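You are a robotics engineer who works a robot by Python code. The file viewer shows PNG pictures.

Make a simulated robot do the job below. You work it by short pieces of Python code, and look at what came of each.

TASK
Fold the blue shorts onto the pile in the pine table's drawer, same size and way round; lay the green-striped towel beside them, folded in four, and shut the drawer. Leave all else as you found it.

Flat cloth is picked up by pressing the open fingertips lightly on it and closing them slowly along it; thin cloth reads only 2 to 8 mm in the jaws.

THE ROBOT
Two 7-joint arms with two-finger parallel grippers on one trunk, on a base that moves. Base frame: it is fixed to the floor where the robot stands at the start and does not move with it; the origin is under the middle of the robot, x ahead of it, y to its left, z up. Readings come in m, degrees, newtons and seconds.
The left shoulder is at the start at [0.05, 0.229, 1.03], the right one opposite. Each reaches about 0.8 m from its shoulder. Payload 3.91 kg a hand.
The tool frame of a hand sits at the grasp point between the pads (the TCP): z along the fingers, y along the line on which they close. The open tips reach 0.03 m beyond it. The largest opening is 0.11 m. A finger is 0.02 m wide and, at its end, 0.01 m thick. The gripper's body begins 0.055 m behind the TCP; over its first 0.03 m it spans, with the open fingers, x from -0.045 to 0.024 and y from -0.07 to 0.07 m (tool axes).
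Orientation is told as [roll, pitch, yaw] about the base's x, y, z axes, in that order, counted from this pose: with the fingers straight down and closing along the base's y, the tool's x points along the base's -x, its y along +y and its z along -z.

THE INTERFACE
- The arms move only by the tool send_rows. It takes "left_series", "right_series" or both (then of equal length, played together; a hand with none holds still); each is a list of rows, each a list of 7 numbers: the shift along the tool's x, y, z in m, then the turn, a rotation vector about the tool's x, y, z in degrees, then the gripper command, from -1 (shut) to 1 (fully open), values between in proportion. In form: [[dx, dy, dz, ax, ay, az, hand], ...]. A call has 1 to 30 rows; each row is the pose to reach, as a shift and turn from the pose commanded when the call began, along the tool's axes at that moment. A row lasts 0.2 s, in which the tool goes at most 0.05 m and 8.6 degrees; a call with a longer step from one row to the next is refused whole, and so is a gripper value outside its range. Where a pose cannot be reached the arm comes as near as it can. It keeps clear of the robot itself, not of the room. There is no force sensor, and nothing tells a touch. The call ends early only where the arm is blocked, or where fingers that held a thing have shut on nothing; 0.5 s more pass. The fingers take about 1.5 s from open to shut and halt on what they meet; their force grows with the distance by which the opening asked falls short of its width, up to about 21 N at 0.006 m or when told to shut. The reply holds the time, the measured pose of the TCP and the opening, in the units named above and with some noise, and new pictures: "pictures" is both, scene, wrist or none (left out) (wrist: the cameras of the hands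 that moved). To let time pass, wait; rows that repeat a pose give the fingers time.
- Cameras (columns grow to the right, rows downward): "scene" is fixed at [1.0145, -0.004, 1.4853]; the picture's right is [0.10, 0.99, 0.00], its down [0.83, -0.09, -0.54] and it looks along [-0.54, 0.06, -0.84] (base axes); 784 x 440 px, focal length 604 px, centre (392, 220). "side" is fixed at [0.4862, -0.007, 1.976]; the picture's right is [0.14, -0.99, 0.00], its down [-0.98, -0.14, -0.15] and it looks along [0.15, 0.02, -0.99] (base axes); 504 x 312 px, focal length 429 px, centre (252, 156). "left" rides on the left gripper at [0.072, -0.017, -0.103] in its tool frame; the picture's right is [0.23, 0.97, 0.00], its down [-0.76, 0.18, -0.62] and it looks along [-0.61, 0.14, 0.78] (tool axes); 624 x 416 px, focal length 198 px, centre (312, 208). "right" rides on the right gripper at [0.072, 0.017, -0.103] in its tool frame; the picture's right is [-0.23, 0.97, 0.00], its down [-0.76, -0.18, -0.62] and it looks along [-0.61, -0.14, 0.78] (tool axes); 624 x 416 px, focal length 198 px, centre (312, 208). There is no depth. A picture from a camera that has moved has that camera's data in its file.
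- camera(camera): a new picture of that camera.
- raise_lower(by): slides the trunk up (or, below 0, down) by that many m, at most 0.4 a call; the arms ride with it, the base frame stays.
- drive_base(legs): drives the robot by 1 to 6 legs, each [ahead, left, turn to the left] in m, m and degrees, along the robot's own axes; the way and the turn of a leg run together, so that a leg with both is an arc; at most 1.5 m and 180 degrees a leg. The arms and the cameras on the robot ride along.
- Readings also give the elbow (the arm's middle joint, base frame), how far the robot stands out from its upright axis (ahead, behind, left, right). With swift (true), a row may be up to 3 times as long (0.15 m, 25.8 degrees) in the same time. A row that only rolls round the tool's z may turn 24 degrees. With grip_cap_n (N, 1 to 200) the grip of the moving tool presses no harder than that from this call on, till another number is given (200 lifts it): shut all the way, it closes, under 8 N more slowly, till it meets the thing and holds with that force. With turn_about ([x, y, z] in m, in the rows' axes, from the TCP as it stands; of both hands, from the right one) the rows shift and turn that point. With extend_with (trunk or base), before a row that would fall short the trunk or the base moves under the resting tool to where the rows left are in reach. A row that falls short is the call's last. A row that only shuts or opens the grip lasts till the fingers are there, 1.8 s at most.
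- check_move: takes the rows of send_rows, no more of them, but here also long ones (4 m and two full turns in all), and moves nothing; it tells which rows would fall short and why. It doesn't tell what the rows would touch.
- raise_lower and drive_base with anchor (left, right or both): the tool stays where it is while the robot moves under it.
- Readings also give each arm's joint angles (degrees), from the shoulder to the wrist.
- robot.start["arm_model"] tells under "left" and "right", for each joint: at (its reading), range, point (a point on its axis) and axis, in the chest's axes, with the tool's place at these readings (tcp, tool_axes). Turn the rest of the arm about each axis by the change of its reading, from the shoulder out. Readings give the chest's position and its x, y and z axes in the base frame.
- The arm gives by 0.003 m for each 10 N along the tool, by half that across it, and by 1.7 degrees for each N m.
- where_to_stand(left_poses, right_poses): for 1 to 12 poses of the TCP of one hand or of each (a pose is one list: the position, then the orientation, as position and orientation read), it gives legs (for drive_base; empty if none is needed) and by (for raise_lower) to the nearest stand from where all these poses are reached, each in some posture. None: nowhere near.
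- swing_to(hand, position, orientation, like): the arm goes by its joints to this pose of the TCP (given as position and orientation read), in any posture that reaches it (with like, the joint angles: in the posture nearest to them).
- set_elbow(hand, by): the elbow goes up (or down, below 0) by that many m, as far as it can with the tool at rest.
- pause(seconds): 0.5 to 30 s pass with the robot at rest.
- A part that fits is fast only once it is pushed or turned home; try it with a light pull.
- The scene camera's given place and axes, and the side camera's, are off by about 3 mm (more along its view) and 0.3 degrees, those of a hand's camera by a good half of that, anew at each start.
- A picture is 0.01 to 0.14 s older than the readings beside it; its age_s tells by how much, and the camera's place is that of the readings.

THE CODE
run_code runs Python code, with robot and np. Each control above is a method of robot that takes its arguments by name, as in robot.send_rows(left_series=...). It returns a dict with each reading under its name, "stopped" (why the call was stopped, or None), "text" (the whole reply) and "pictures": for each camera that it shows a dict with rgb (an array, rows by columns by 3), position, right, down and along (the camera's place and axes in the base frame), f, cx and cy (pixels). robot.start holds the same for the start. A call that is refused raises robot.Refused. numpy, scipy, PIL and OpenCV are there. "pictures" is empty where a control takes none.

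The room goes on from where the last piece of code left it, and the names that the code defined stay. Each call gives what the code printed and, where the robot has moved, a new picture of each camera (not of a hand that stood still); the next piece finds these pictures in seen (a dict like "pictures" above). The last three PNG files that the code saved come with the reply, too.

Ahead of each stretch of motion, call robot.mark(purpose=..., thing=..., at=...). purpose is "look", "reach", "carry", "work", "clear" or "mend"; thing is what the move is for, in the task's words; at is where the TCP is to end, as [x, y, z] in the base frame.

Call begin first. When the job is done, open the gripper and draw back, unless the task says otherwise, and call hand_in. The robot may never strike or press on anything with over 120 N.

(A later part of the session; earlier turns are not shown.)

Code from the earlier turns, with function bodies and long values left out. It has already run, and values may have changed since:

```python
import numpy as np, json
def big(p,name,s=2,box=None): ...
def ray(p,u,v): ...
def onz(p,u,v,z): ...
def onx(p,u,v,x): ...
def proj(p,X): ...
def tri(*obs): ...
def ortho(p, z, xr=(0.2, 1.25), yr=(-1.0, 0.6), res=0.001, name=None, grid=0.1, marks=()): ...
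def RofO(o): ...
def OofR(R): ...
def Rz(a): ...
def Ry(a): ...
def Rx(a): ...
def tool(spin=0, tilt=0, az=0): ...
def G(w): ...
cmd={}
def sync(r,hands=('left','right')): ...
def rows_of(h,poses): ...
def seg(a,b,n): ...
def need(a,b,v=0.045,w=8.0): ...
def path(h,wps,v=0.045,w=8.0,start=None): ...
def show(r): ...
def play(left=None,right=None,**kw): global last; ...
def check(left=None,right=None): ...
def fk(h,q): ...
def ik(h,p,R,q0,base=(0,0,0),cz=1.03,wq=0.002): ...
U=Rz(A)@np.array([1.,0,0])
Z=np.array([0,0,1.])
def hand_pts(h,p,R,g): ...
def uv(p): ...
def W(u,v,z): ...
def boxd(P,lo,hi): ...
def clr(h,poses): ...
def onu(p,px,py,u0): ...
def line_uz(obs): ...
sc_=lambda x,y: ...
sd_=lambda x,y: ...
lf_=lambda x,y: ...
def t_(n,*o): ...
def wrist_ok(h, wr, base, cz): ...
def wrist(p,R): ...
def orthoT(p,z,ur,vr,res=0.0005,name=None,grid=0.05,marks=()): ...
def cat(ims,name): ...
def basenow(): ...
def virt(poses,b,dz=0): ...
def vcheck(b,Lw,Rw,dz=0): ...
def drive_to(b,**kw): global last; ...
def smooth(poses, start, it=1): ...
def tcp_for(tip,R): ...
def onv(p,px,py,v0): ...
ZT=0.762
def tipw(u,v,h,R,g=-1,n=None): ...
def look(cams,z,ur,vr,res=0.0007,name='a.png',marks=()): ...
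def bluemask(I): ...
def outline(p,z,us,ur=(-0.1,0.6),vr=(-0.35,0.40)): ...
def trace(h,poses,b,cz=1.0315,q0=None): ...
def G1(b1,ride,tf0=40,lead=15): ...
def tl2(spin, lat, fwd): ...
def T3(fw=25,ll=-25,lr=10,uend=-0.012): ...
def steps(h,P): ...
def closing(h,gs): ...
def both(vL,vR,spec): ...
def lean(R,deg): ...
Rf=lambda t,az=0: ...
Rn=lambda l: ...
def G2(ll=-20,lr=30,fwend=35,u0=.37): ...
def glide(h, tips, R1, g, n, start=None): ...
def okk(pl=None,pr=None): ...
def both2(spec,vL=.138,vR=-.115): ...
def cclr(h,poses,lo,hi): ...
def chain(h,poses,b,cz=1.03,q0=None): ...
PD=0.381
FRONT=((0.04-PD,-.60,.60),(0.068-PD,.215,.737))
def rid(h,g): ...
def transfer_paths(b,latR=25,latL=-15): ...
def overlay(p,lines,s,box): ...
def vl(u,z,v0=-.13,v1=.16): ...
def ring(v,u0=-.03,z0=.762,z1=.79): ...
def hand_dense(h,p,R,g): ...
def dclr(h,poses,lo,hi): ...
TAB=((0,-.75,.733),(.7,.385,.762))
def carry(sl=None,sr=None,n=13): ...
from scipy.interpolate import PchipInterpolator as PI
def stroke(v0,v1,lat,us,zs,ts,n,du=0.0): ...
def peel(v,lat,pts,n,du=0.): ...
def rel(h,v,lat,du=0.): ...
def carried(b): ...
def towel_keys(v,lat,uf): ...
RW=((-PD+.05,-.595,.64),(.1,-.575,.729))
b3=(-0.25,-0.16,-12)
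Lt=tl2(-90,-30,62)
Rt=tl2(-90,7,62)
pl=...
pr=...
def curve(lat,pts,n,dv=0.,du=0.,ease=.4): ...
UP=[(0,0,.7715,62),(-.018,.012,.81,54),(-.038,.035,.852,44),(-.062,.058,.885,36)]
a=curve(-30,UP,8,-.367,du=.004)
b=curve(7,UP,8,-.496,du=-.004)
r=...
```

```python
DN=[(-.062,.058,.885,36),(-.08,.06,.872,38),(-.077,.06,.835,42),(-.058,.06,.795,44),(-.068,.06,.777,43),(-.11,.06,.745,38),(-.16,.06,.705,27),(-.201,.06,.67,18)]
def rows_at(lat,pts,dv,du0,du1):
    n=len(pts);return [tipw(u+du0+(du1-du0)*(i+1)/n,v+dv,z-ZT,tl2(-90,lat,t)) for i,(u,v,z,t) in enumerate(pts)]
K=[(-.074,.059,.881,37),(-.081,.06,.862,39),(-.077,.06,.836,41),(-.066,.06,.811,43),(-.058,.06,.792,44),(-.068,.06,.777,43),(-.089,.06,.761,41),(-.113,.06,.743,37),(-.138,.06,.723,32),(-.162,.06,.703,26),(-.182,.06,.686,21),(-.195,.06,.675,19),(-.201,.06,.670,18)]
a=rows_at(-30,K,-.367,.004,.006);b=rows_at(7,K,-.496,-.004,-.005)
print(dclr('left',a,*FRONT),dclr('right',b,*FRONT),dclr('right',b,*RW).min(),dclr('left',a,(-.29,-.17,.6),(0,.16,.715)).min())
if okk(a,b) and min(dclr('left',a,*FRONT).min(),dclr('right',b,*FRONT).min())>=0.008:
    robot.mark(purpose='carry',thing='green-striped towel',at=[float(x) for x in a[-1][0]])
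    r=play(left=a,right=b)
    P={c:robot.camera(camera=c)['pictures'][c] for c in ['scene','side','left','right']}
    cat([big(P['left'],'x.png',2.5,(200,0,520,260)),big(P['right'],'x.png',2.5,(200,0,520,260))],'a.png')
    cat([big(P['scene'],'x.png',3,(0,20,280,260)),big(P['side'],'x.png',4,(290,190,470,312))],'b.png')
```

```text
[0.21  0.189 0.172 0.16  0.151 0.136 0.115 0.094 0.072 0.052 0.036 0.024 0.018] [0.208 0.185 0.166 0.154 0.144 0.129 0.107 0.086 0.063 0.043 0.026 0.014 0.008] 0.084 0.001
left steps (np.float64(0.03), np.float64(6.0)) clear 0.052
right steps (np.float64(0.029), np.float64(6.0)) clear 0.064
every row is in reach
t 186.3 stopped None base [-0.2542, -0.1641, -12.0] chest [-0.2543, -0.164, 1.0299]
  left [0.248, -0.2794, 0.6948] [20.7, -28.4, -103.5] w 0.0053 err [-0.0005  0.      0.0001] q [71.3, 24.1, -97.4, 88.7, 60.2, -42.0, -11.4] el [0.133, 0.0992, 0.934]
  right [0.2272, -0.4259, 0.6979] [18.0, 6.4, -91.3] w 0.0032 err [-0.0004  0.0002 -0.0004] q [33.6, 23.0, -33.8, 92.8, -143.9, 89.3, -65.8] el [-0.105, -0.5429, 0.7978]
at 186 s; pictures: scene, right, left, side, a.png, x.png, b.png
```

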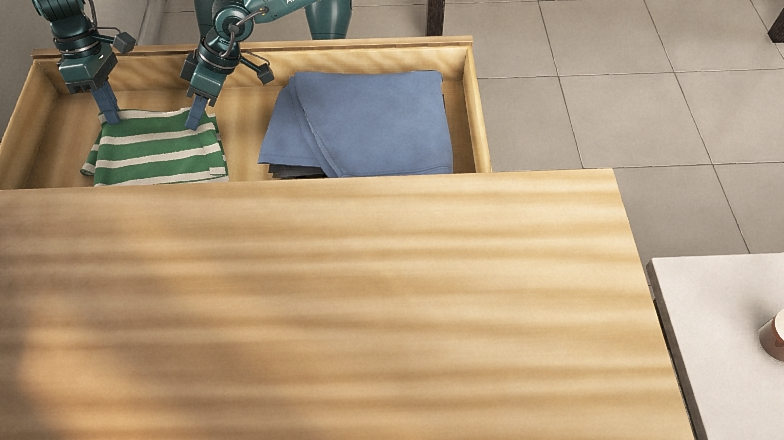

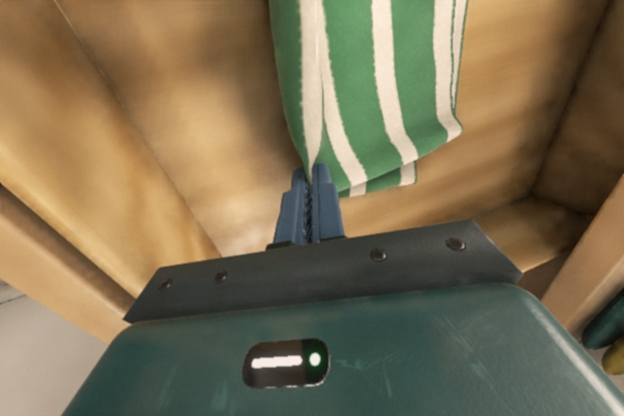

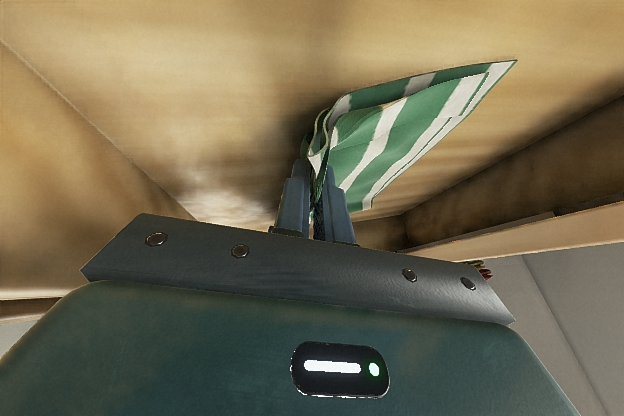

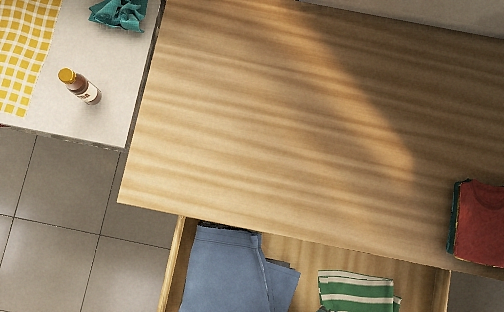

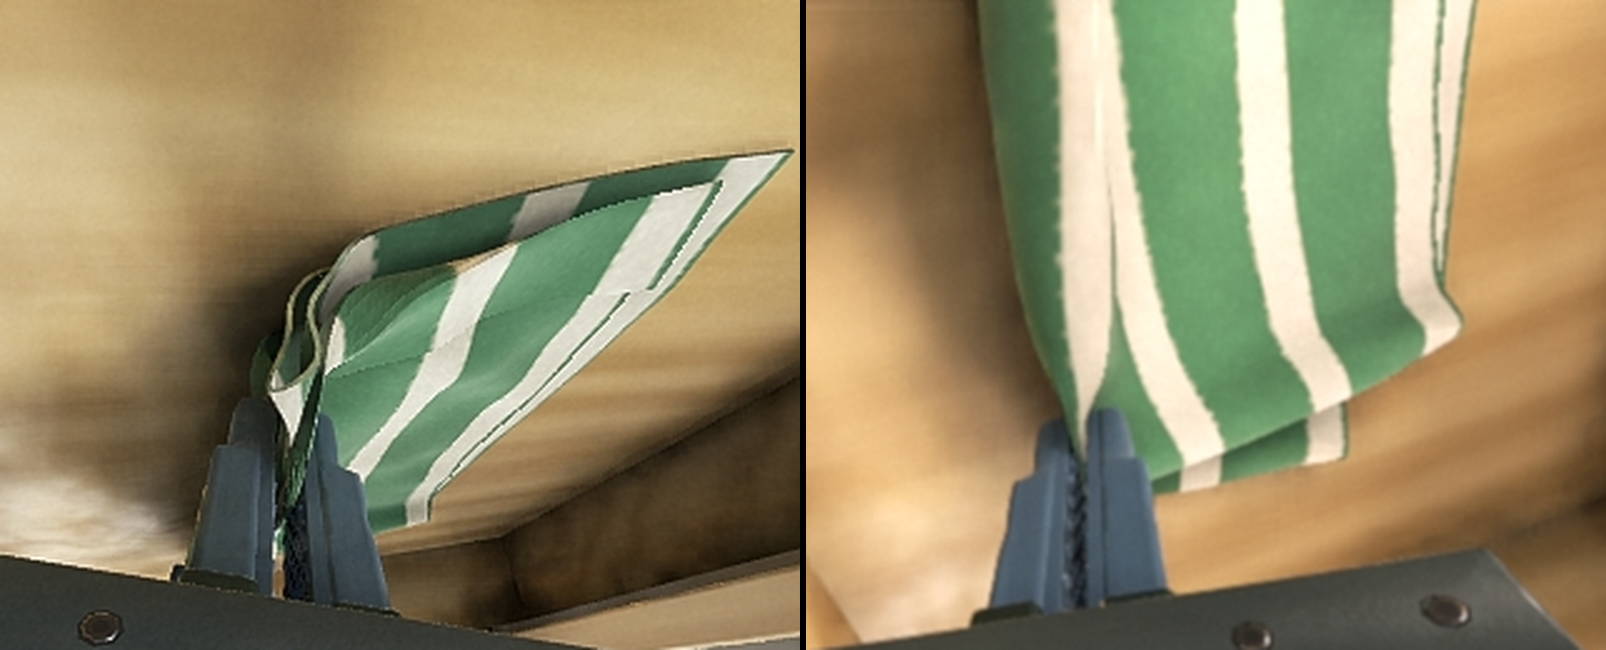

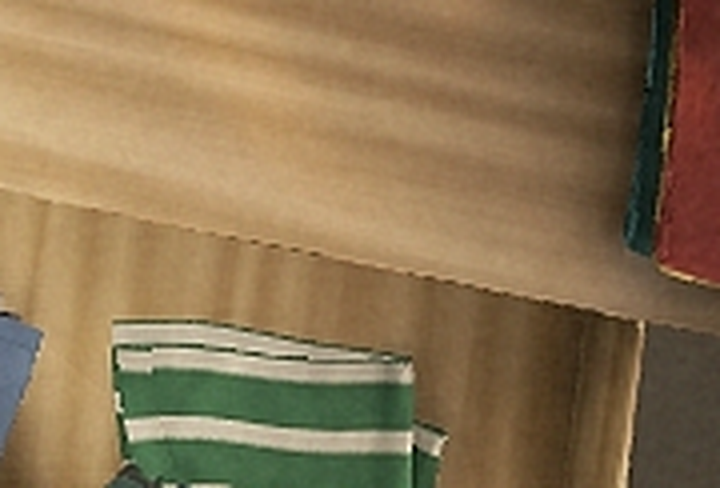

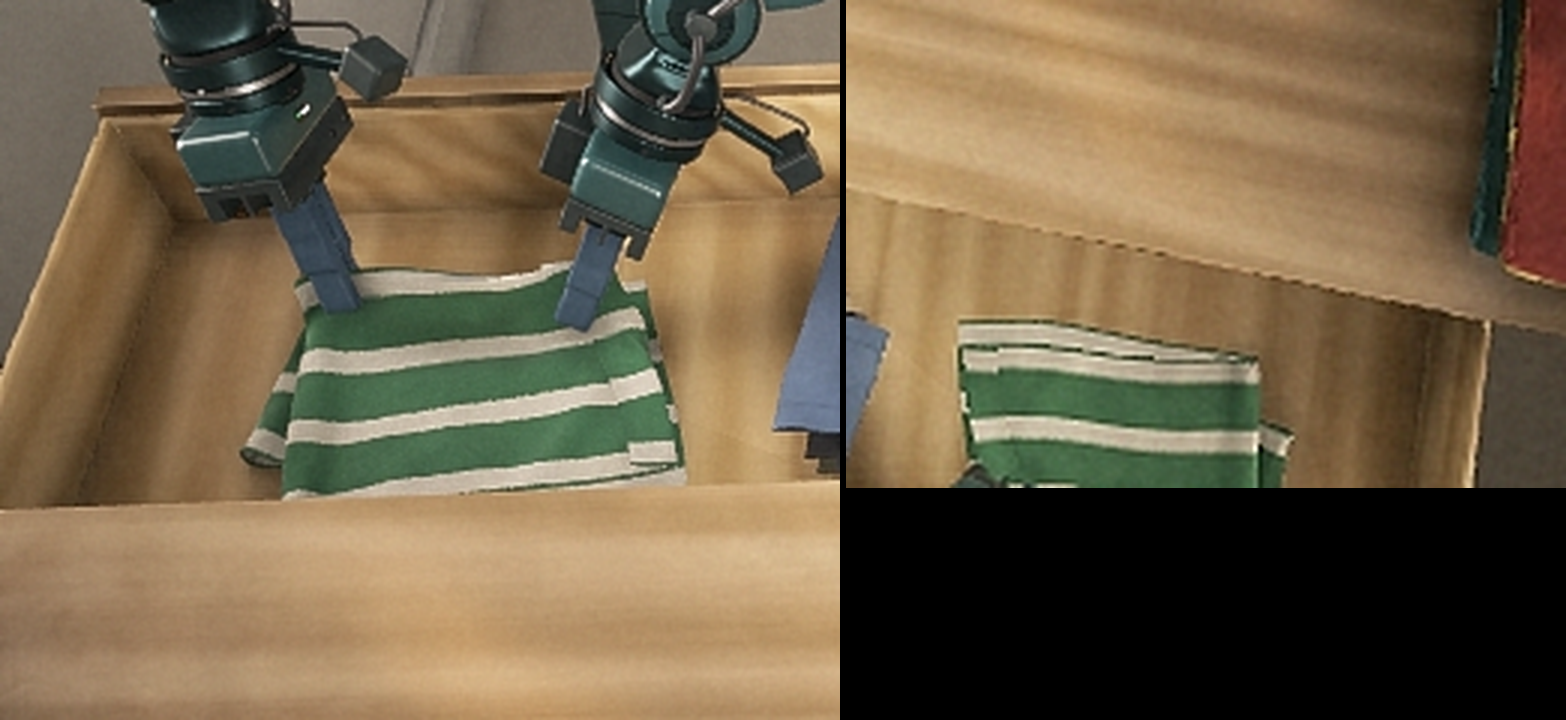

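```python
def rel2(h,lat):
    R=cmd[h][1];p=cmd[h][0]
    q=[(p,R,G(.028)),(p-0.022*R[:,2]-0.002*U,R,G(.03)),(p-0.052*R[:,2]-0.006*U,R,G(.034))]
    return q+path(h,[(p-0.075*R[:,2]+0.06*Z-0.005*U,tl2(-90,lat,26),G(.045),2)],start=q[-1])
a=rel2('left',-26);b=rel2('right',9)
print(dclr('left',a,*FRONT),dclr('right',b,*FRONT))
if okk(a,b) and min(dclr('left',a,*FRONT).min(),dclr('right',b,*FRONT).min())>=0.006:
    robot.mark(purpose='clear',thing='green-striped towel',at=[float(x) for x in a[-1][0]])
    r=play(left=a,right=b)
    P={c:robot.camera(camera=c)['pictures'][c] for c in ['scene','side','left','right']}
    big(P['left'],'a.png',2);big(P['right'],'b.png',2)
    cat([orthoT(P['side'],0.655,(-.33,.03),(-.6,-.1),res=0.0007),orthoT(P['scene'],0.655,(-.33,.03),(-.6,-.1),res=0.0007)],'c.png')
```

```text
[0.018 0.016 0.017 0.05  0.074] [0.008 0.01  0.038 0.05  0.074]
left steps (np.float64(0.04), np.float64(4.5)) clear 0.147
right steps (np.float64(0.041), np.float64(4.1)) clear 0.164
every row is in reach
t 188.3 stopped None base [-0.2542, -0.1642, -12.0] chest [-0.254, -0.1641, 1.0301]
  left [0.2255, -0.2403, 0.817] [28.7, -23.2, -105.6] w 0.0451 err [-0.0002  0.0002  0.0005] q [83.0, 33.6, -93.1, 111.2, 56.4, -58.5, -1.5] el [0.1349, 0.1462, 0.9959]
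  right [0.1988, -0.4334, 0.8292] [26.3, 8.0, -89.5] w 0.0454 err [-0.0003  0.0002  0.0001] q [41.0, 33.1, -31.8, 112.3, -132.2, 97.5, -56.1] el [-0.103, -0.594, 0.841]
at 188 s; pictures: scene, right, left, side, a.png, b.png, c.png
```

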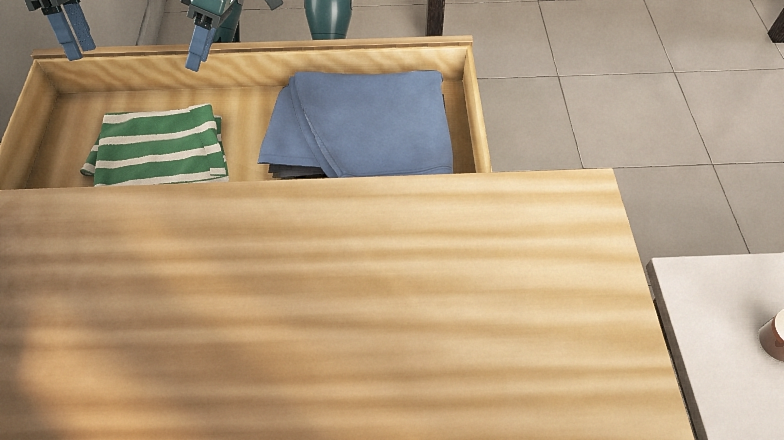

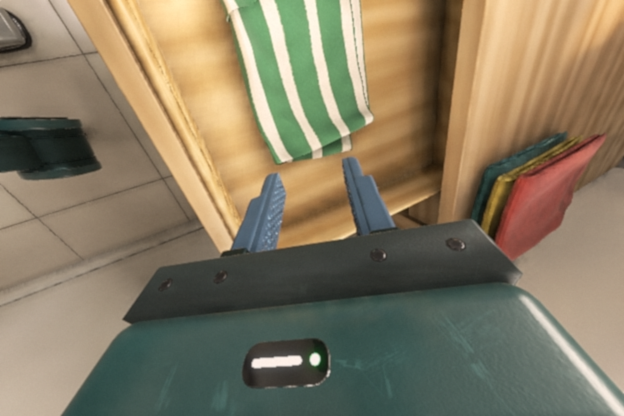

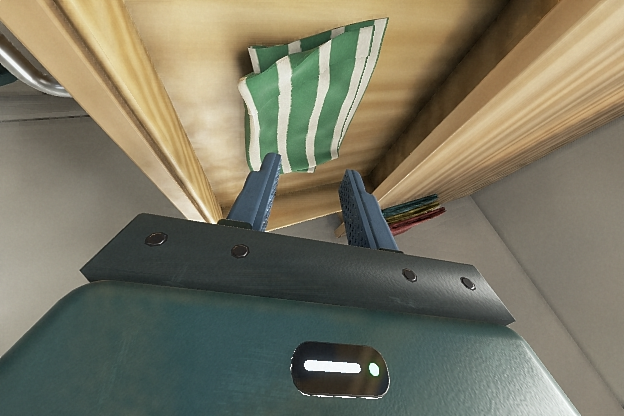

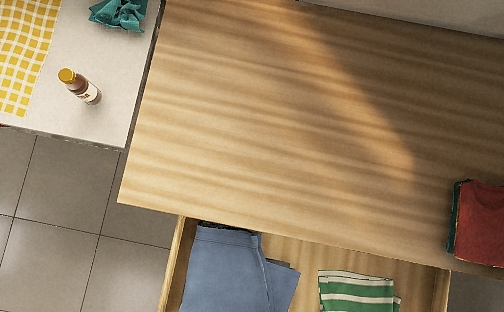

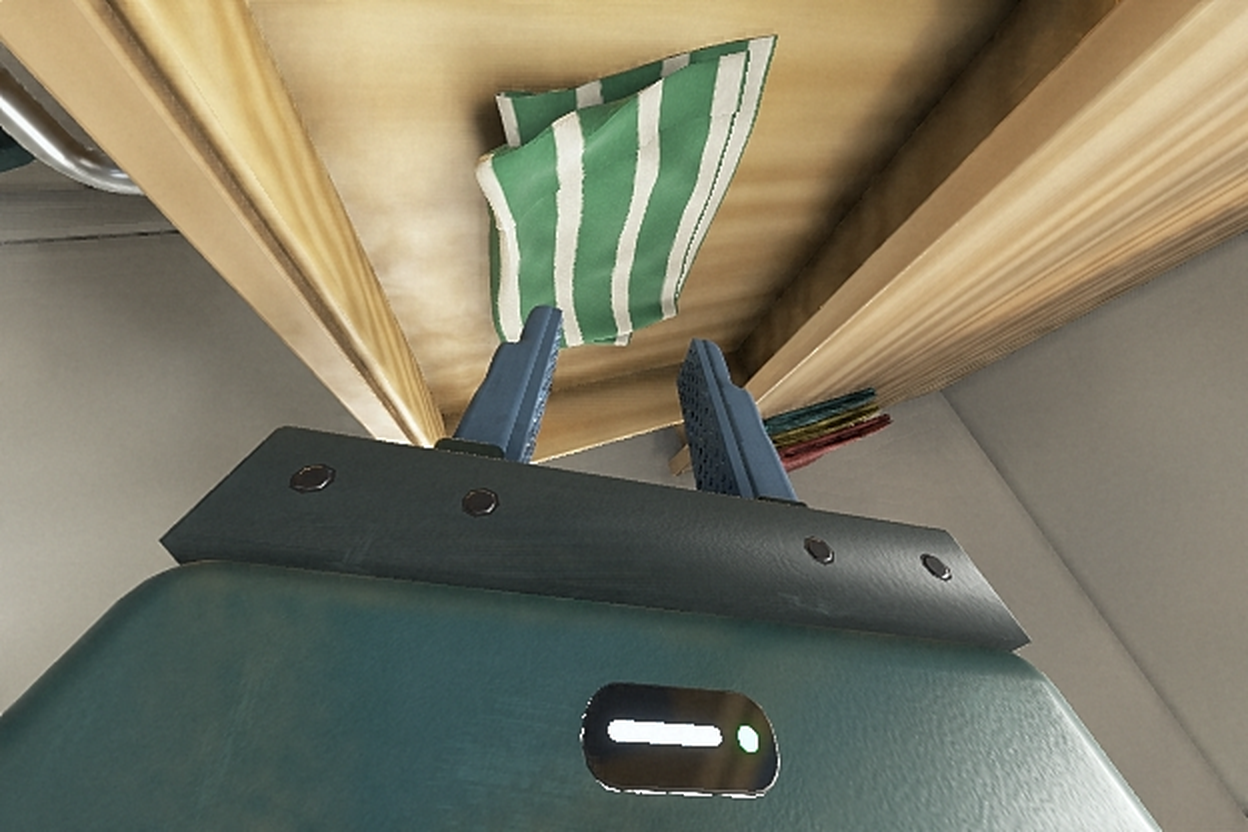

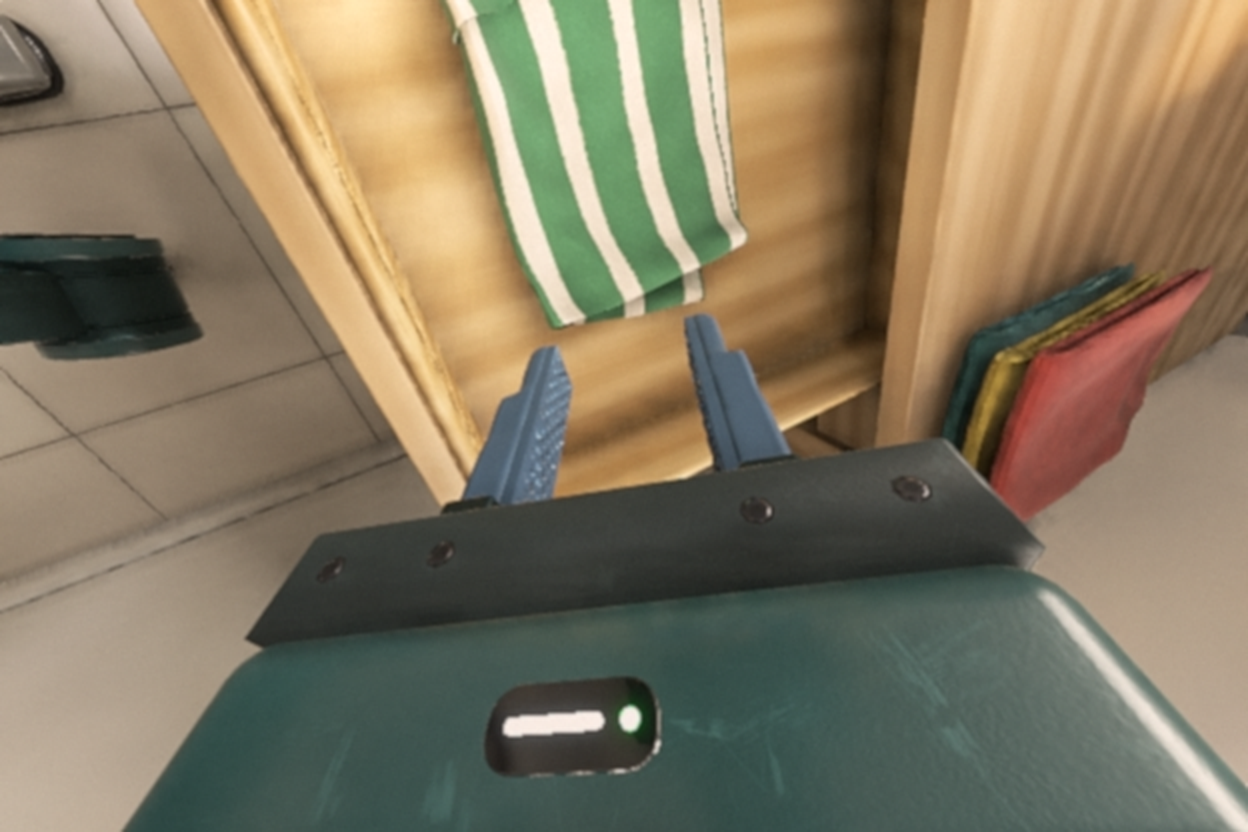

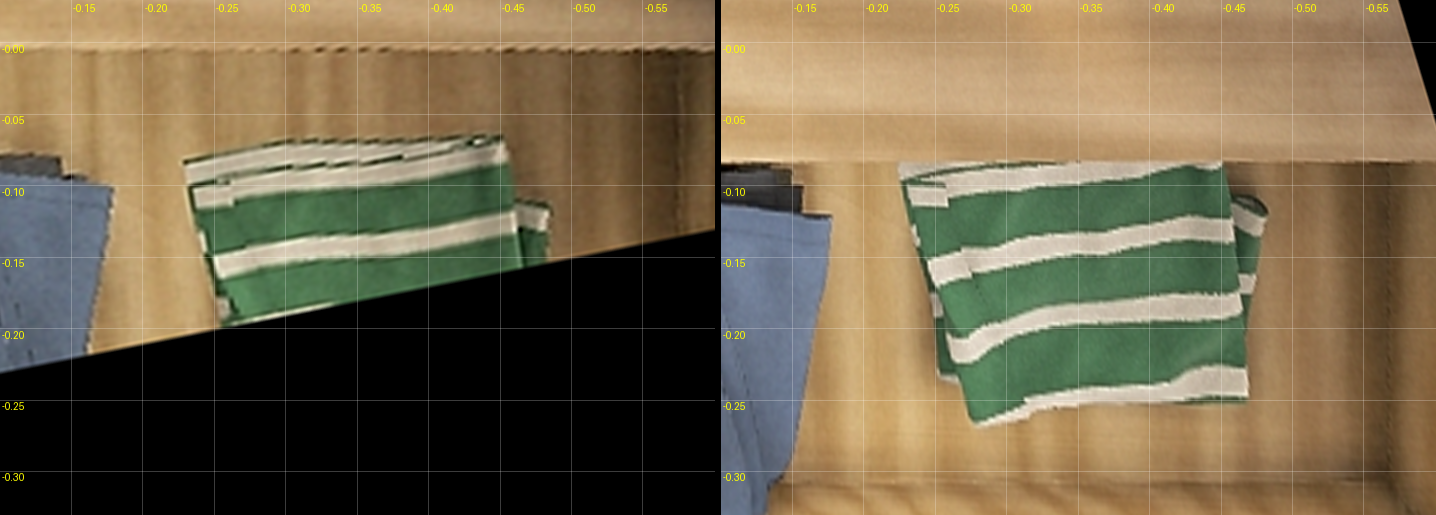

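```python
S,L,D,Rr=P['scene'],P['left'],P['side'],P['right']
t_('towel FL',(S,210,104),(L,482/2,160/2))
t_('towel FR',(S,104,114),(Rr,556/2,327/2))
t_('towel far R',(D,393.5,279.5),(Rr,747/2,238/2))
t_('towel far L',(D,318.3,270.8),(L,776/2,36/2))
t_('lower far R',(D,401.5,299),(Rr,703/2,300/2),(S,80,172))
print('handle',[uv(onz(L,x/2,y/2,.68)) for x,y in((5,95),(60,152),(125,182))])
def bar(u,v,lat,t,g,dz=0.,back=0.,depth=.014):
    R=tl2(-90,lat,t); return (W(u,v,.68+dz)-R[:,2]*(.03-depth+back),R,g)
ub=0.010-PD
for lat in(-20,-30,-40):
  for t in(50,58):
    g=G(.04)
    w=[bar(ub,-.17,lat,t-12,g,back=.04,dz=.085),bar(ub,-.17,lat,t,g,back=.04,dz=.01),bar(ub,-.17,lat,t,g),bar(-.18,-.17,lat,t+2,g),bar(.012,-.17,lat,t+6,g),bar(.012,-.17,lat,t+6,g,back=.08)]
    pl=path('left',w)
    print(lat,t,len(pl),end=' ');check(left=pl)
```

```text
towel FL [ 0.2083 -0.254   0.6777] uvz [-0.2447 -0.269   0.6777] [0.0002, 0.0002]
towel FR [ 0.2129 -0.4432  0.6769] uvz [-0.2289 -0.4576  0.6769] [0.0008, 0.0008]
towel far R [ 0.3779 -0.4411  0.6704] uvz [-0.0643 -0.4457  0.6704] [0.0024, 0.0024]
towel far L [ 0.3703 -0.2245  0.6465] uvz [-0.0847 -0.2299  0.6465] [0.0004, 0.0004]
lower far R [ 0.3297 -0.4713  0.6657] uvz [-0.1106 -0.4787  0.6657] [0.0045, 0.0025, 0.0033]
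handle [array([-0.3775, -0.2444,  0.68  ]), array([-0.3787, -0.261 ,  0.68  ]), array([-0.3701, -0.2719,  0.68  ])]
-20 50 21 left hand would fall short: row 4, 5, 6, 7, 8 (row 4: joint 4 at its end (1 is at the shoulder); short by 0.019 m and 1.0 degrees; another posture of the arm reaches the last pose; with extend_with the robot looks for a place from which the rows are in reach)
-20 58 21 left hand would fall short: row 4, 5, 6, 7 (row 4: joint 4 at its end (1 is at the shoulder); short by 0.027 m and 3.0 degrees; another posture of the arm reaches the last pose; with extend_with the robot looks for a place from which the rows are in reach)
-30 50 21 left hand would fall short: row 4, 5, 6, 7, 8 (row 4: joint 4 at its end (1 is at the shoulder); short by 0.022 m and 1.0 degrees; another posture of the arm reaches the last pose; with extend_with the robot looks for a place from which the rows are in reach)
-30 58 21 left hand would fall short: row 4, 5, 6, 7 (row 4: joint 4 at its end (1 is at the shoulder); short by 0.031 m and 3.0 degrees; another posture of the arm reaches the last pose; with extend_with the robot looks for a place from which the rows are in reach)
-40 50 21 left hand would fall short: row 4, 5, 6, 7 (row 4: joint 4 at its end (1 is at the shoulder); short by 0.018 m and 2.0 degrees; another posture of the arm reaches the last pose; with extend_with the robot looks for a place from which the rows are in reach)
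-40 58 20 left hand would fall short: row 4, 5, 6, 7 (row 4: joint 4 at its end (1 is at the shoulder); short by 0.026 m and 3.0 degrees; another posture of the arm reaches the last pose; with extend_with the robot looks for a place from which the rows are in reach)
at 188 s; pictures: scene, side
```

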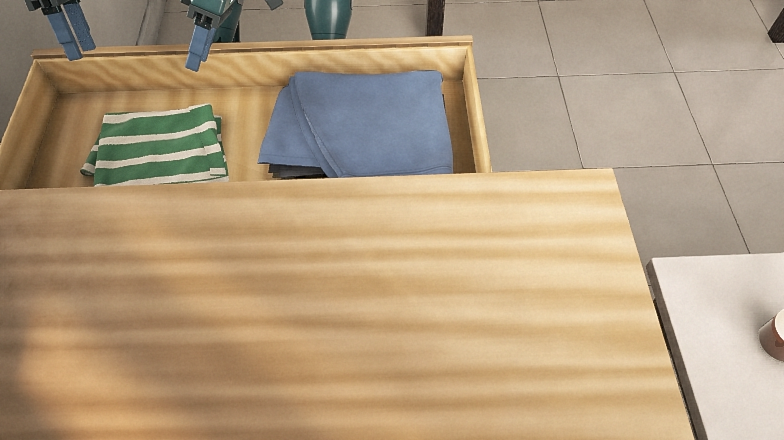

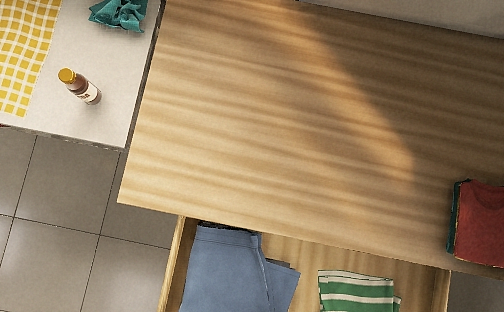

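```python
def shutpath(v,lat,t,t1=58,back=.028,g=G(.034)):
    w=[bar(ub+.035,v-.01,lat,27,g,back=.0,dz=.095),bar(ub-.004,v,lat,t-8,g,back=back,dz=.04),bar(ub,v,lat,t,g,back=back,dz=.004),bar(ub,v,lat,t,g)]
    p1=path('left',w)
    p2=path('left',[bar(-.18,v,lat,t1-4,-1),bar(.012,v,lat,t1,-1),bar(.012,v,lat,t1,g,back=.08)],start=p1[-1])
    return p1,p2
for v in(-.20,-.225):
  for lat in(-25,-35):
    for t in(38,44):
        p1,p2=shutpath(v,lat,t)
        o=chain('left',p1+p2,basenow())
        print(v,lat,t,len(p1),'q4',max(x[0][3] for x in o),min(x[0][3] for x in o),'clr',dclr('left',p1,*FRONT).min(),dclr('left',p2,*TAB).min(),end=' ');check(left=p1+p2)
```

```text
-0.2 -25 38 7 q4 142.0 56.0 clr -0.002 0.004 every row is in reach
-0.2 -25 44 7 q4 142.0 56.0 clr -0.001 0.004 left hand would fall short: row 5 (row 5: joint 4 at its end (1 is at the shoulder); short by 0.013 m and 2.0 degrees; another posture of the arm reaches the last pose; with extend_with the robot looks for a place from which the rows are in reach)
-0.2 -35 38 7 q4 142.0 50.0 clr -0.002 -0.002 every row is in reach
-0.2 -35 44 7 q4 142.0 50.0 clr -0.001 -0.002 left hand would fall short: row 5 (row 5: joint 4 at its end (1 is at the shoulder); short by 0.009 m and 1.0 degrees; another posture of the arm reaches the last pose; with extend_with the robot looks for a place from which the rows are in reach)
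-0.225 -25 38 7 q4 142.0 53.0 clr -0.002 0.004 every row is in reach
-0.225 -25 44 7 q4 142.0 53.0 clr -0.001 0.004 every row is in reach
-0.225 -35 38 7 q4 142.0 48.0 clr -0.002 -0.002 every row is in reach
-0.225 -35 44 7 q4 142.0 48.0 clr -0.001 -0.002 every row is in reach
at 188 s; pictures: scene, side
```

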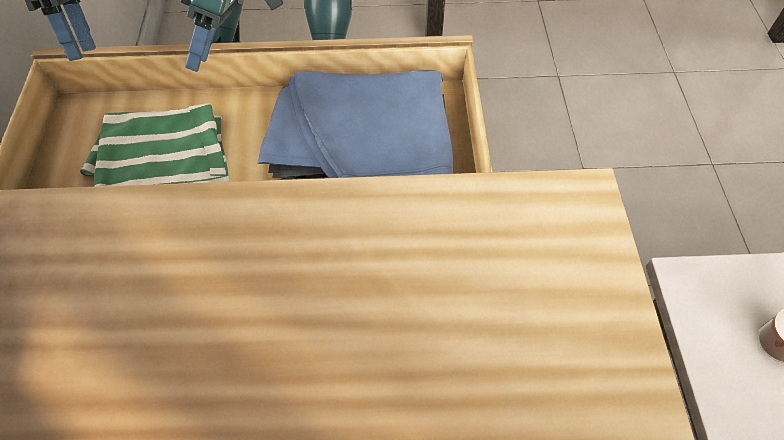

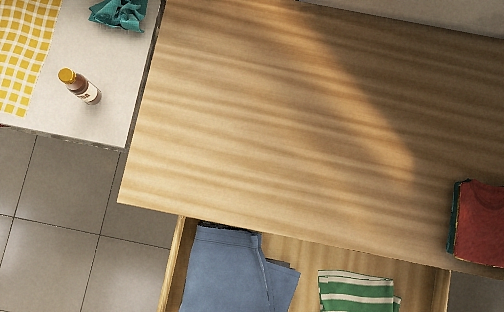

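```python
g=G(.03);vh=-.215
w=[tipw(-.30,-.24,.022,tl2(-90,-25,25),G(.036),2),tipw(-.362,-.228,.004,tl2(-90,-25,26),g,2),bar(ub,vh,-25,40,g,back=.03,depth=.012)+(3,)]
p1=smooth(path('left',w),cmd['left'])
p2=path('left',[bar(ub,vh,-25,41,g,depth=.012),bar(-.18,vh,-25,55,-1,depth=.012),bar(.012,vh,-25,66,-1,depth=.012),bar(.012,vh,-25,66,g,depth=.012),bar(.012,vh,-25,66,g,back=.08,depth=.012)],start=p1[-1])
print(dclr('left',p1+p2[:1],*FRONT),dclr('left',p2,*TAB))
print([x[0][3] for x in chain('left',p1+p2,basenow())])
if okk(p1+p2) and dclr('left',p1,*FRONT).min()>.008:
    robot.mark(purpose='reach',thing='drawer',at=[float(x) for x in p2[0][0]])
    r=play(left=p1)
    L=robot.camera(camera='left')['pictures']['left']
    ln=[(vl(ub,.68,-.27,-.10),(255,0,0),'bar'),(vl(-.341,.736,-.3,-.1),(0,255,255),'panel top')]
    overlay(L,ln,2,(0,0,624,416)).save('a.png')
```

```text
[0.045 0.03  0.026 0.033 0.014 0.011 0.019 0.001] [0.346 0.31  0.275 0.24  0.205 0.17  0.134 0.1   0.069 0.041 0.015 0.011 0.013 0.031]
[np.float64(120.0), np.float64(128.0), np.float64(135.0), np.float64(139.0), np.float64(141.0), np.float64(141.0), np.float64(139.0), np.float64(132.0), np.float64(128.0), np.float64(123.0), np.float64(117.0), np.float64(111.0), np.float64(105.0), np.float64(97.0), np.float64(89.0), np.float64(79.0), np.float64(68.0), np.float64(55.0), np.float64(55.0), np.float64(71.0), np.float64(84.0)]
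left steps (np.float64(0.044), np.float64(4.7)) clear 0.011
every row is in reach
t 190.3 stopped None base [-0.2542, -0.1642, -12.0] chest [-0.2542, -0.1641, 1.0303]
  left [0.0588, -0.1701, 0.7132] [42.8, -19.1, -110.3] w 0.0302 err [ 0.0001  0.0006 -0.0001] q [61.7, 38.0, -114.9, 138.5, -3.6, -78.2, 26.9] el [0.0939, 0.1768, 0.9011]
  right [0.1991, -0.4338, 0.8291] [26.2, 8.0, -89.5] w 0.0454 err [-0.     -0.0002 -0.    ] q [40.9, 33.0, -31.7, 112.1, -132.3, 97.6, -56.2] el [-0.1022, -0.5929, 0.841]
at 190 s; pictures: scene, left, side, x.png, a.png
```

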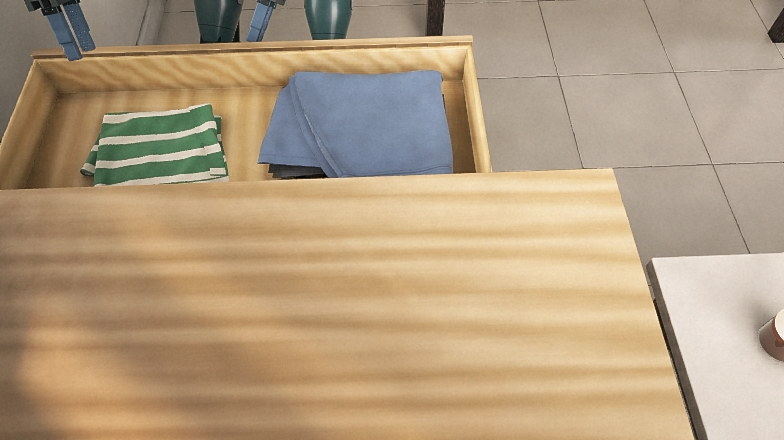

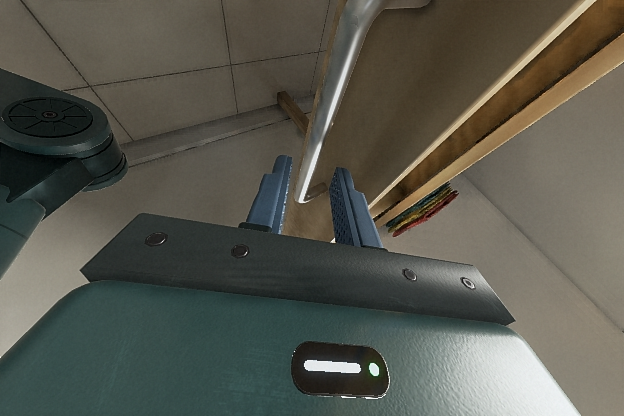

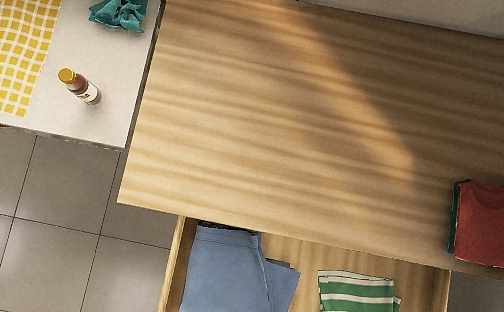

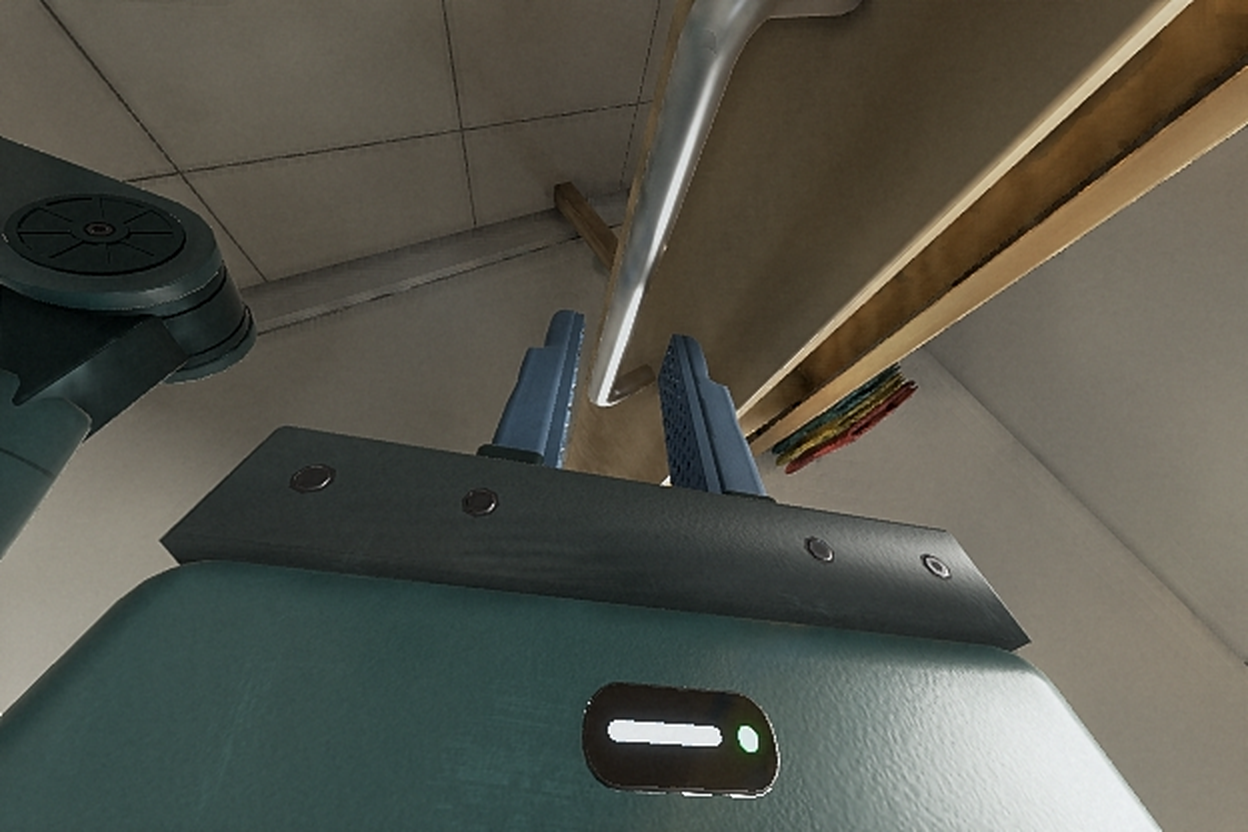

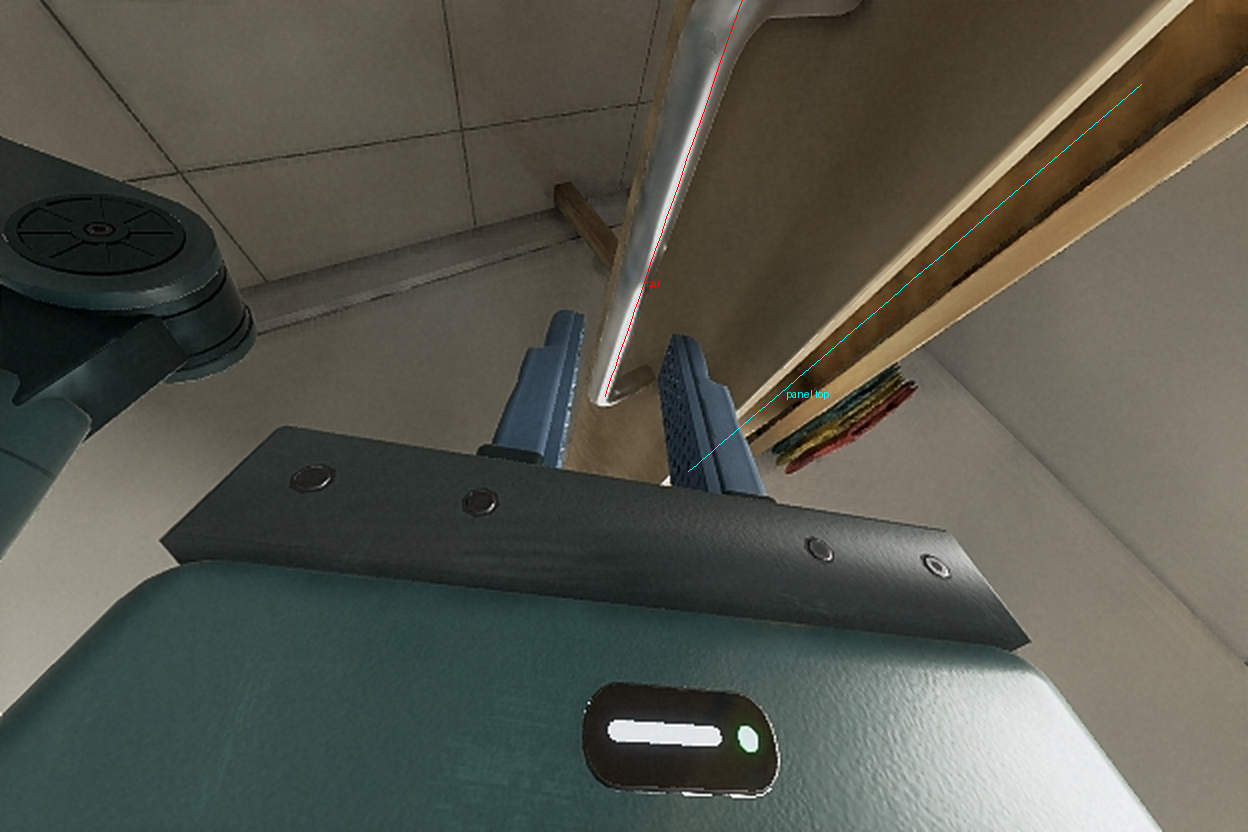

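```python
ub=-.3735;dzb=-.001
p2=path('left',[bar(ub,vh,-25,42,G(.028),dz=dzb,depth=.012)+(2,),bar(ub,vh,-25,42,-1,dz=dzb,depth=.012)+(1,)])
robot.mark(purpose='reach',thing='drawer',at=[float(x) for x in p2[-1][0]])
r=play(left=p2)
if not r['stopped'] and 0.008<r['left_width']<0.018:
    n=16;s=np.arange(1,n+1)/n;s=0.15*s+0.85*(0.5-0.5*np.cos(np.pi*s))
    p3=[bar(ub+(.0105-ub)*k,vh,-25,42+24*k,-1,dz=dzb,depth=.012) for k in s]
    print(dclr('left',p3,*TAB))
    if okk(p3):
        robot.mark(purpose='work',thing='drawer',at=[float(x) for x in p3[-1][0]])
        r=play(left=p3)
        P={c:robot.camera(camera=c)['pictures'][c] for c in ['scene','side','left','right']}
        big(P['left'],'a.png',2);big(P['right'],'b.png',2)
```

```text
t 191.9 stopped None base [-0.2541, -0.1641, -12.0] chest [-0.2542, -0.164, 1.0304]
  left [0.0733, -0.1848, 0.6922] [45.1, -18.0, -110.9] w 0.0118 err [ 0.0008 -0.0006  0.0011] q [59.8, 34.9, -114.7, 132.1, -6.4, -76.6, 27.0] el [0.0949, 0.163, 0.89]
  right [0.1991, -0.4337, 0.8292] [26.3, 8.0, -89.5] w 0.0454 err [-0.     -0.0001  0.0001] q [40.9, 33.0, -31.7, 112.1, -132.3, 97.6, -56.2] el [-0.1022, -0.5929, 0.841]
[0.352 0.341 0.323 0.299 0.271 0.24  0.206 0.172 0.139 0.108 0.081 0.059 0.043 0.033 0.022 0.016]
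left steps (np.float64(0.035), np.float64(2.2)) clear 0.012
every row is in reach
t 195.7 stopped None base [-0.2542, -0.1642, -12.0] chest [-0.2547, -0.1641, 1.0301]
  left [0.4489, -0.2095, 0.6863] [67.8, -10.1, -116.6] w 0.0118 err [-0.0029 -0.0027  0.0007] q [65.0, 19.7, -99.9, 55.8, -22.5, -20.9, 32.2] el [0.1231, 0.0782, 0.9]
  right [0.1987, -0.4338, 0.8297] [26.3, 8.0, -89.5] w 0.0454 err [-0.0004 -0.0002  0.0006] q [41.0, 33.0, -31.7, 112.1, -132.2, 97.6, -56.2] el [-0.1022, -0.5929, 0.841]
at 196 s; pictures: scene, left, side, a.png, b.png
```

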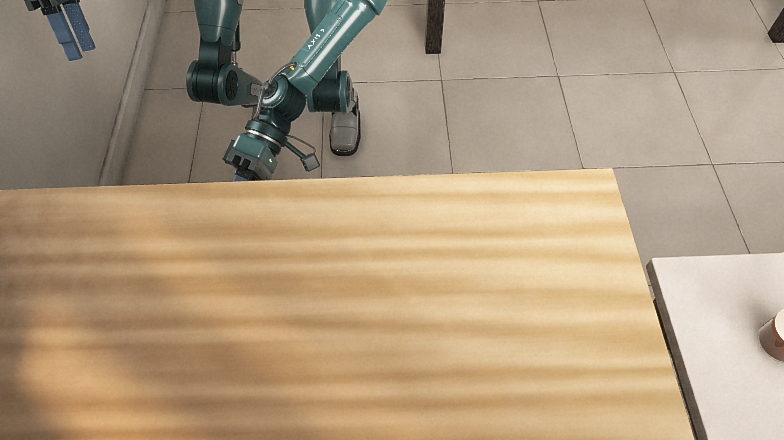

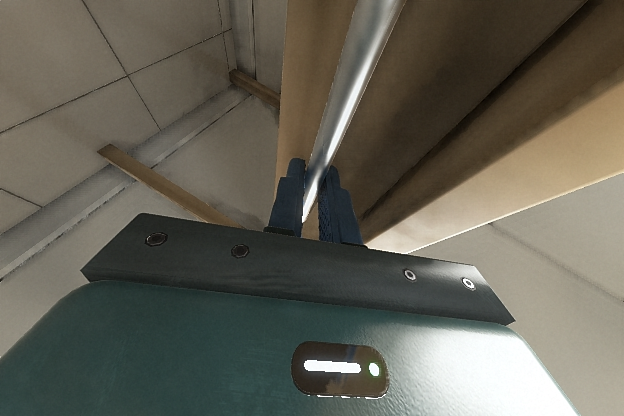

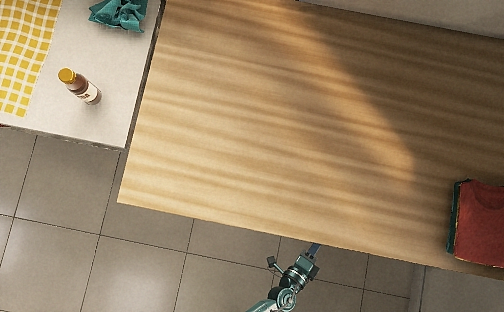

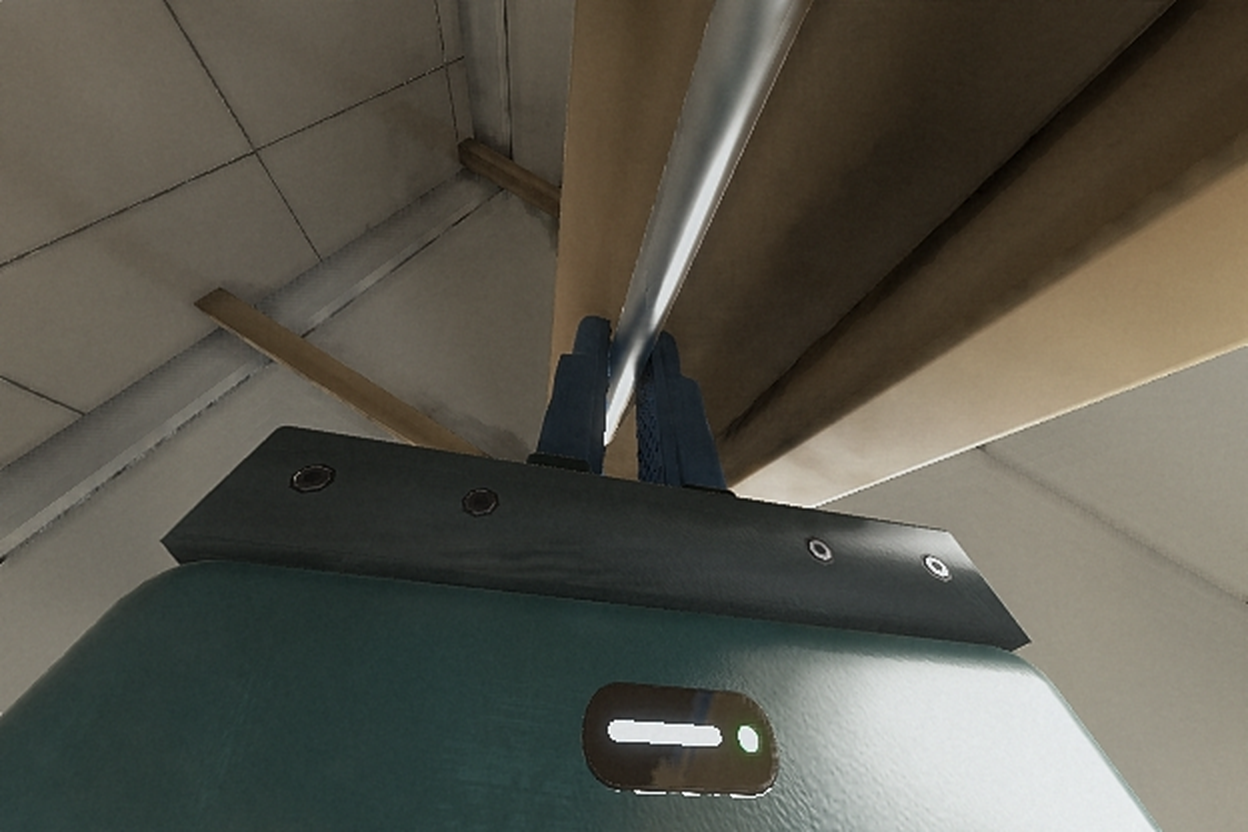

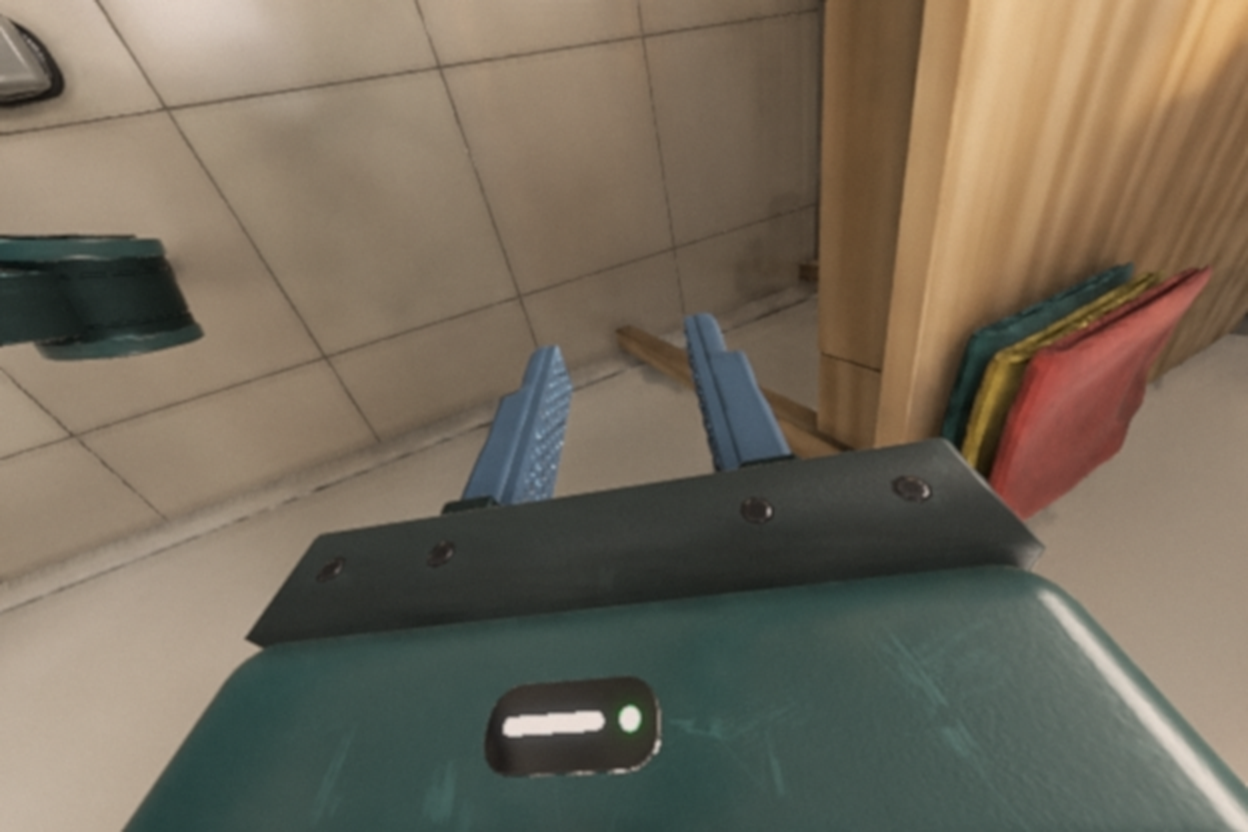

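```python
R=cmd['left'][1];p=cmd['left'][0]-0.002*U
q=[(p,R,G(.034)),(p-0.025*R[:,2],R,G(.036)),(p-0.06*R[:,2],R,G(.045))]
q+=path('left',[(p-0.15*R[:,2]+0.03*Z,tl2(-90,-22,55),G(.07),3)],start=q[-1])
print(dclr('left',q,*TAB))
if okk(q):
    robot.mark(purpose='clear',thing='drawer',at=[float(x) for x in q[-1][0]])
    r=play(left=q)
    P={c:robot.camera(camera=c)['pictures'][c] for c in ['scene','side','left','right']}
    big(P['left'],'a.png',2);big(P['right'],'b.png',6,(370,120,490,240))
    cat([big(robot.start['pictures']['side'],'x.png',1.5),big(P['side'],'x.png',1.5)],'c.png')
```

```text
[0.011 0.01  0.016 0.036 0.058 0.084]
left steps (np.float64(0.035), np.float64(3.8)) clear 0.014
every row is in reach
t 197.3 stopped None base [-0.2542, -0.1642, -12.0] chest [-0.254, -0.1641, 1.0298]
  left [0.3291, -0.1356, 0.7699] [57.1, -12.6, -111.5] w 0.0703 err [-0.0005  0.0004 -0.001 ] q [84.8, 44.9, -113.6, 106.8, 8.8, -42.3, 17.6] el [0.11, 0.204, 1.0009]
  right [0.1992, -0.4339, 0.8292] [26.3, 8.0, -89.5] w 0.0454 err [ 0.0001 -0.0003  0.0001] q [41.0, 33.0, -31.6, 112.1, -132.2, 97.6, -56.2] el [-0.1019, -0.5932, 0.8399]
at 197 s; pictures: scene, left, side, b.png, x.png, c.png
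```

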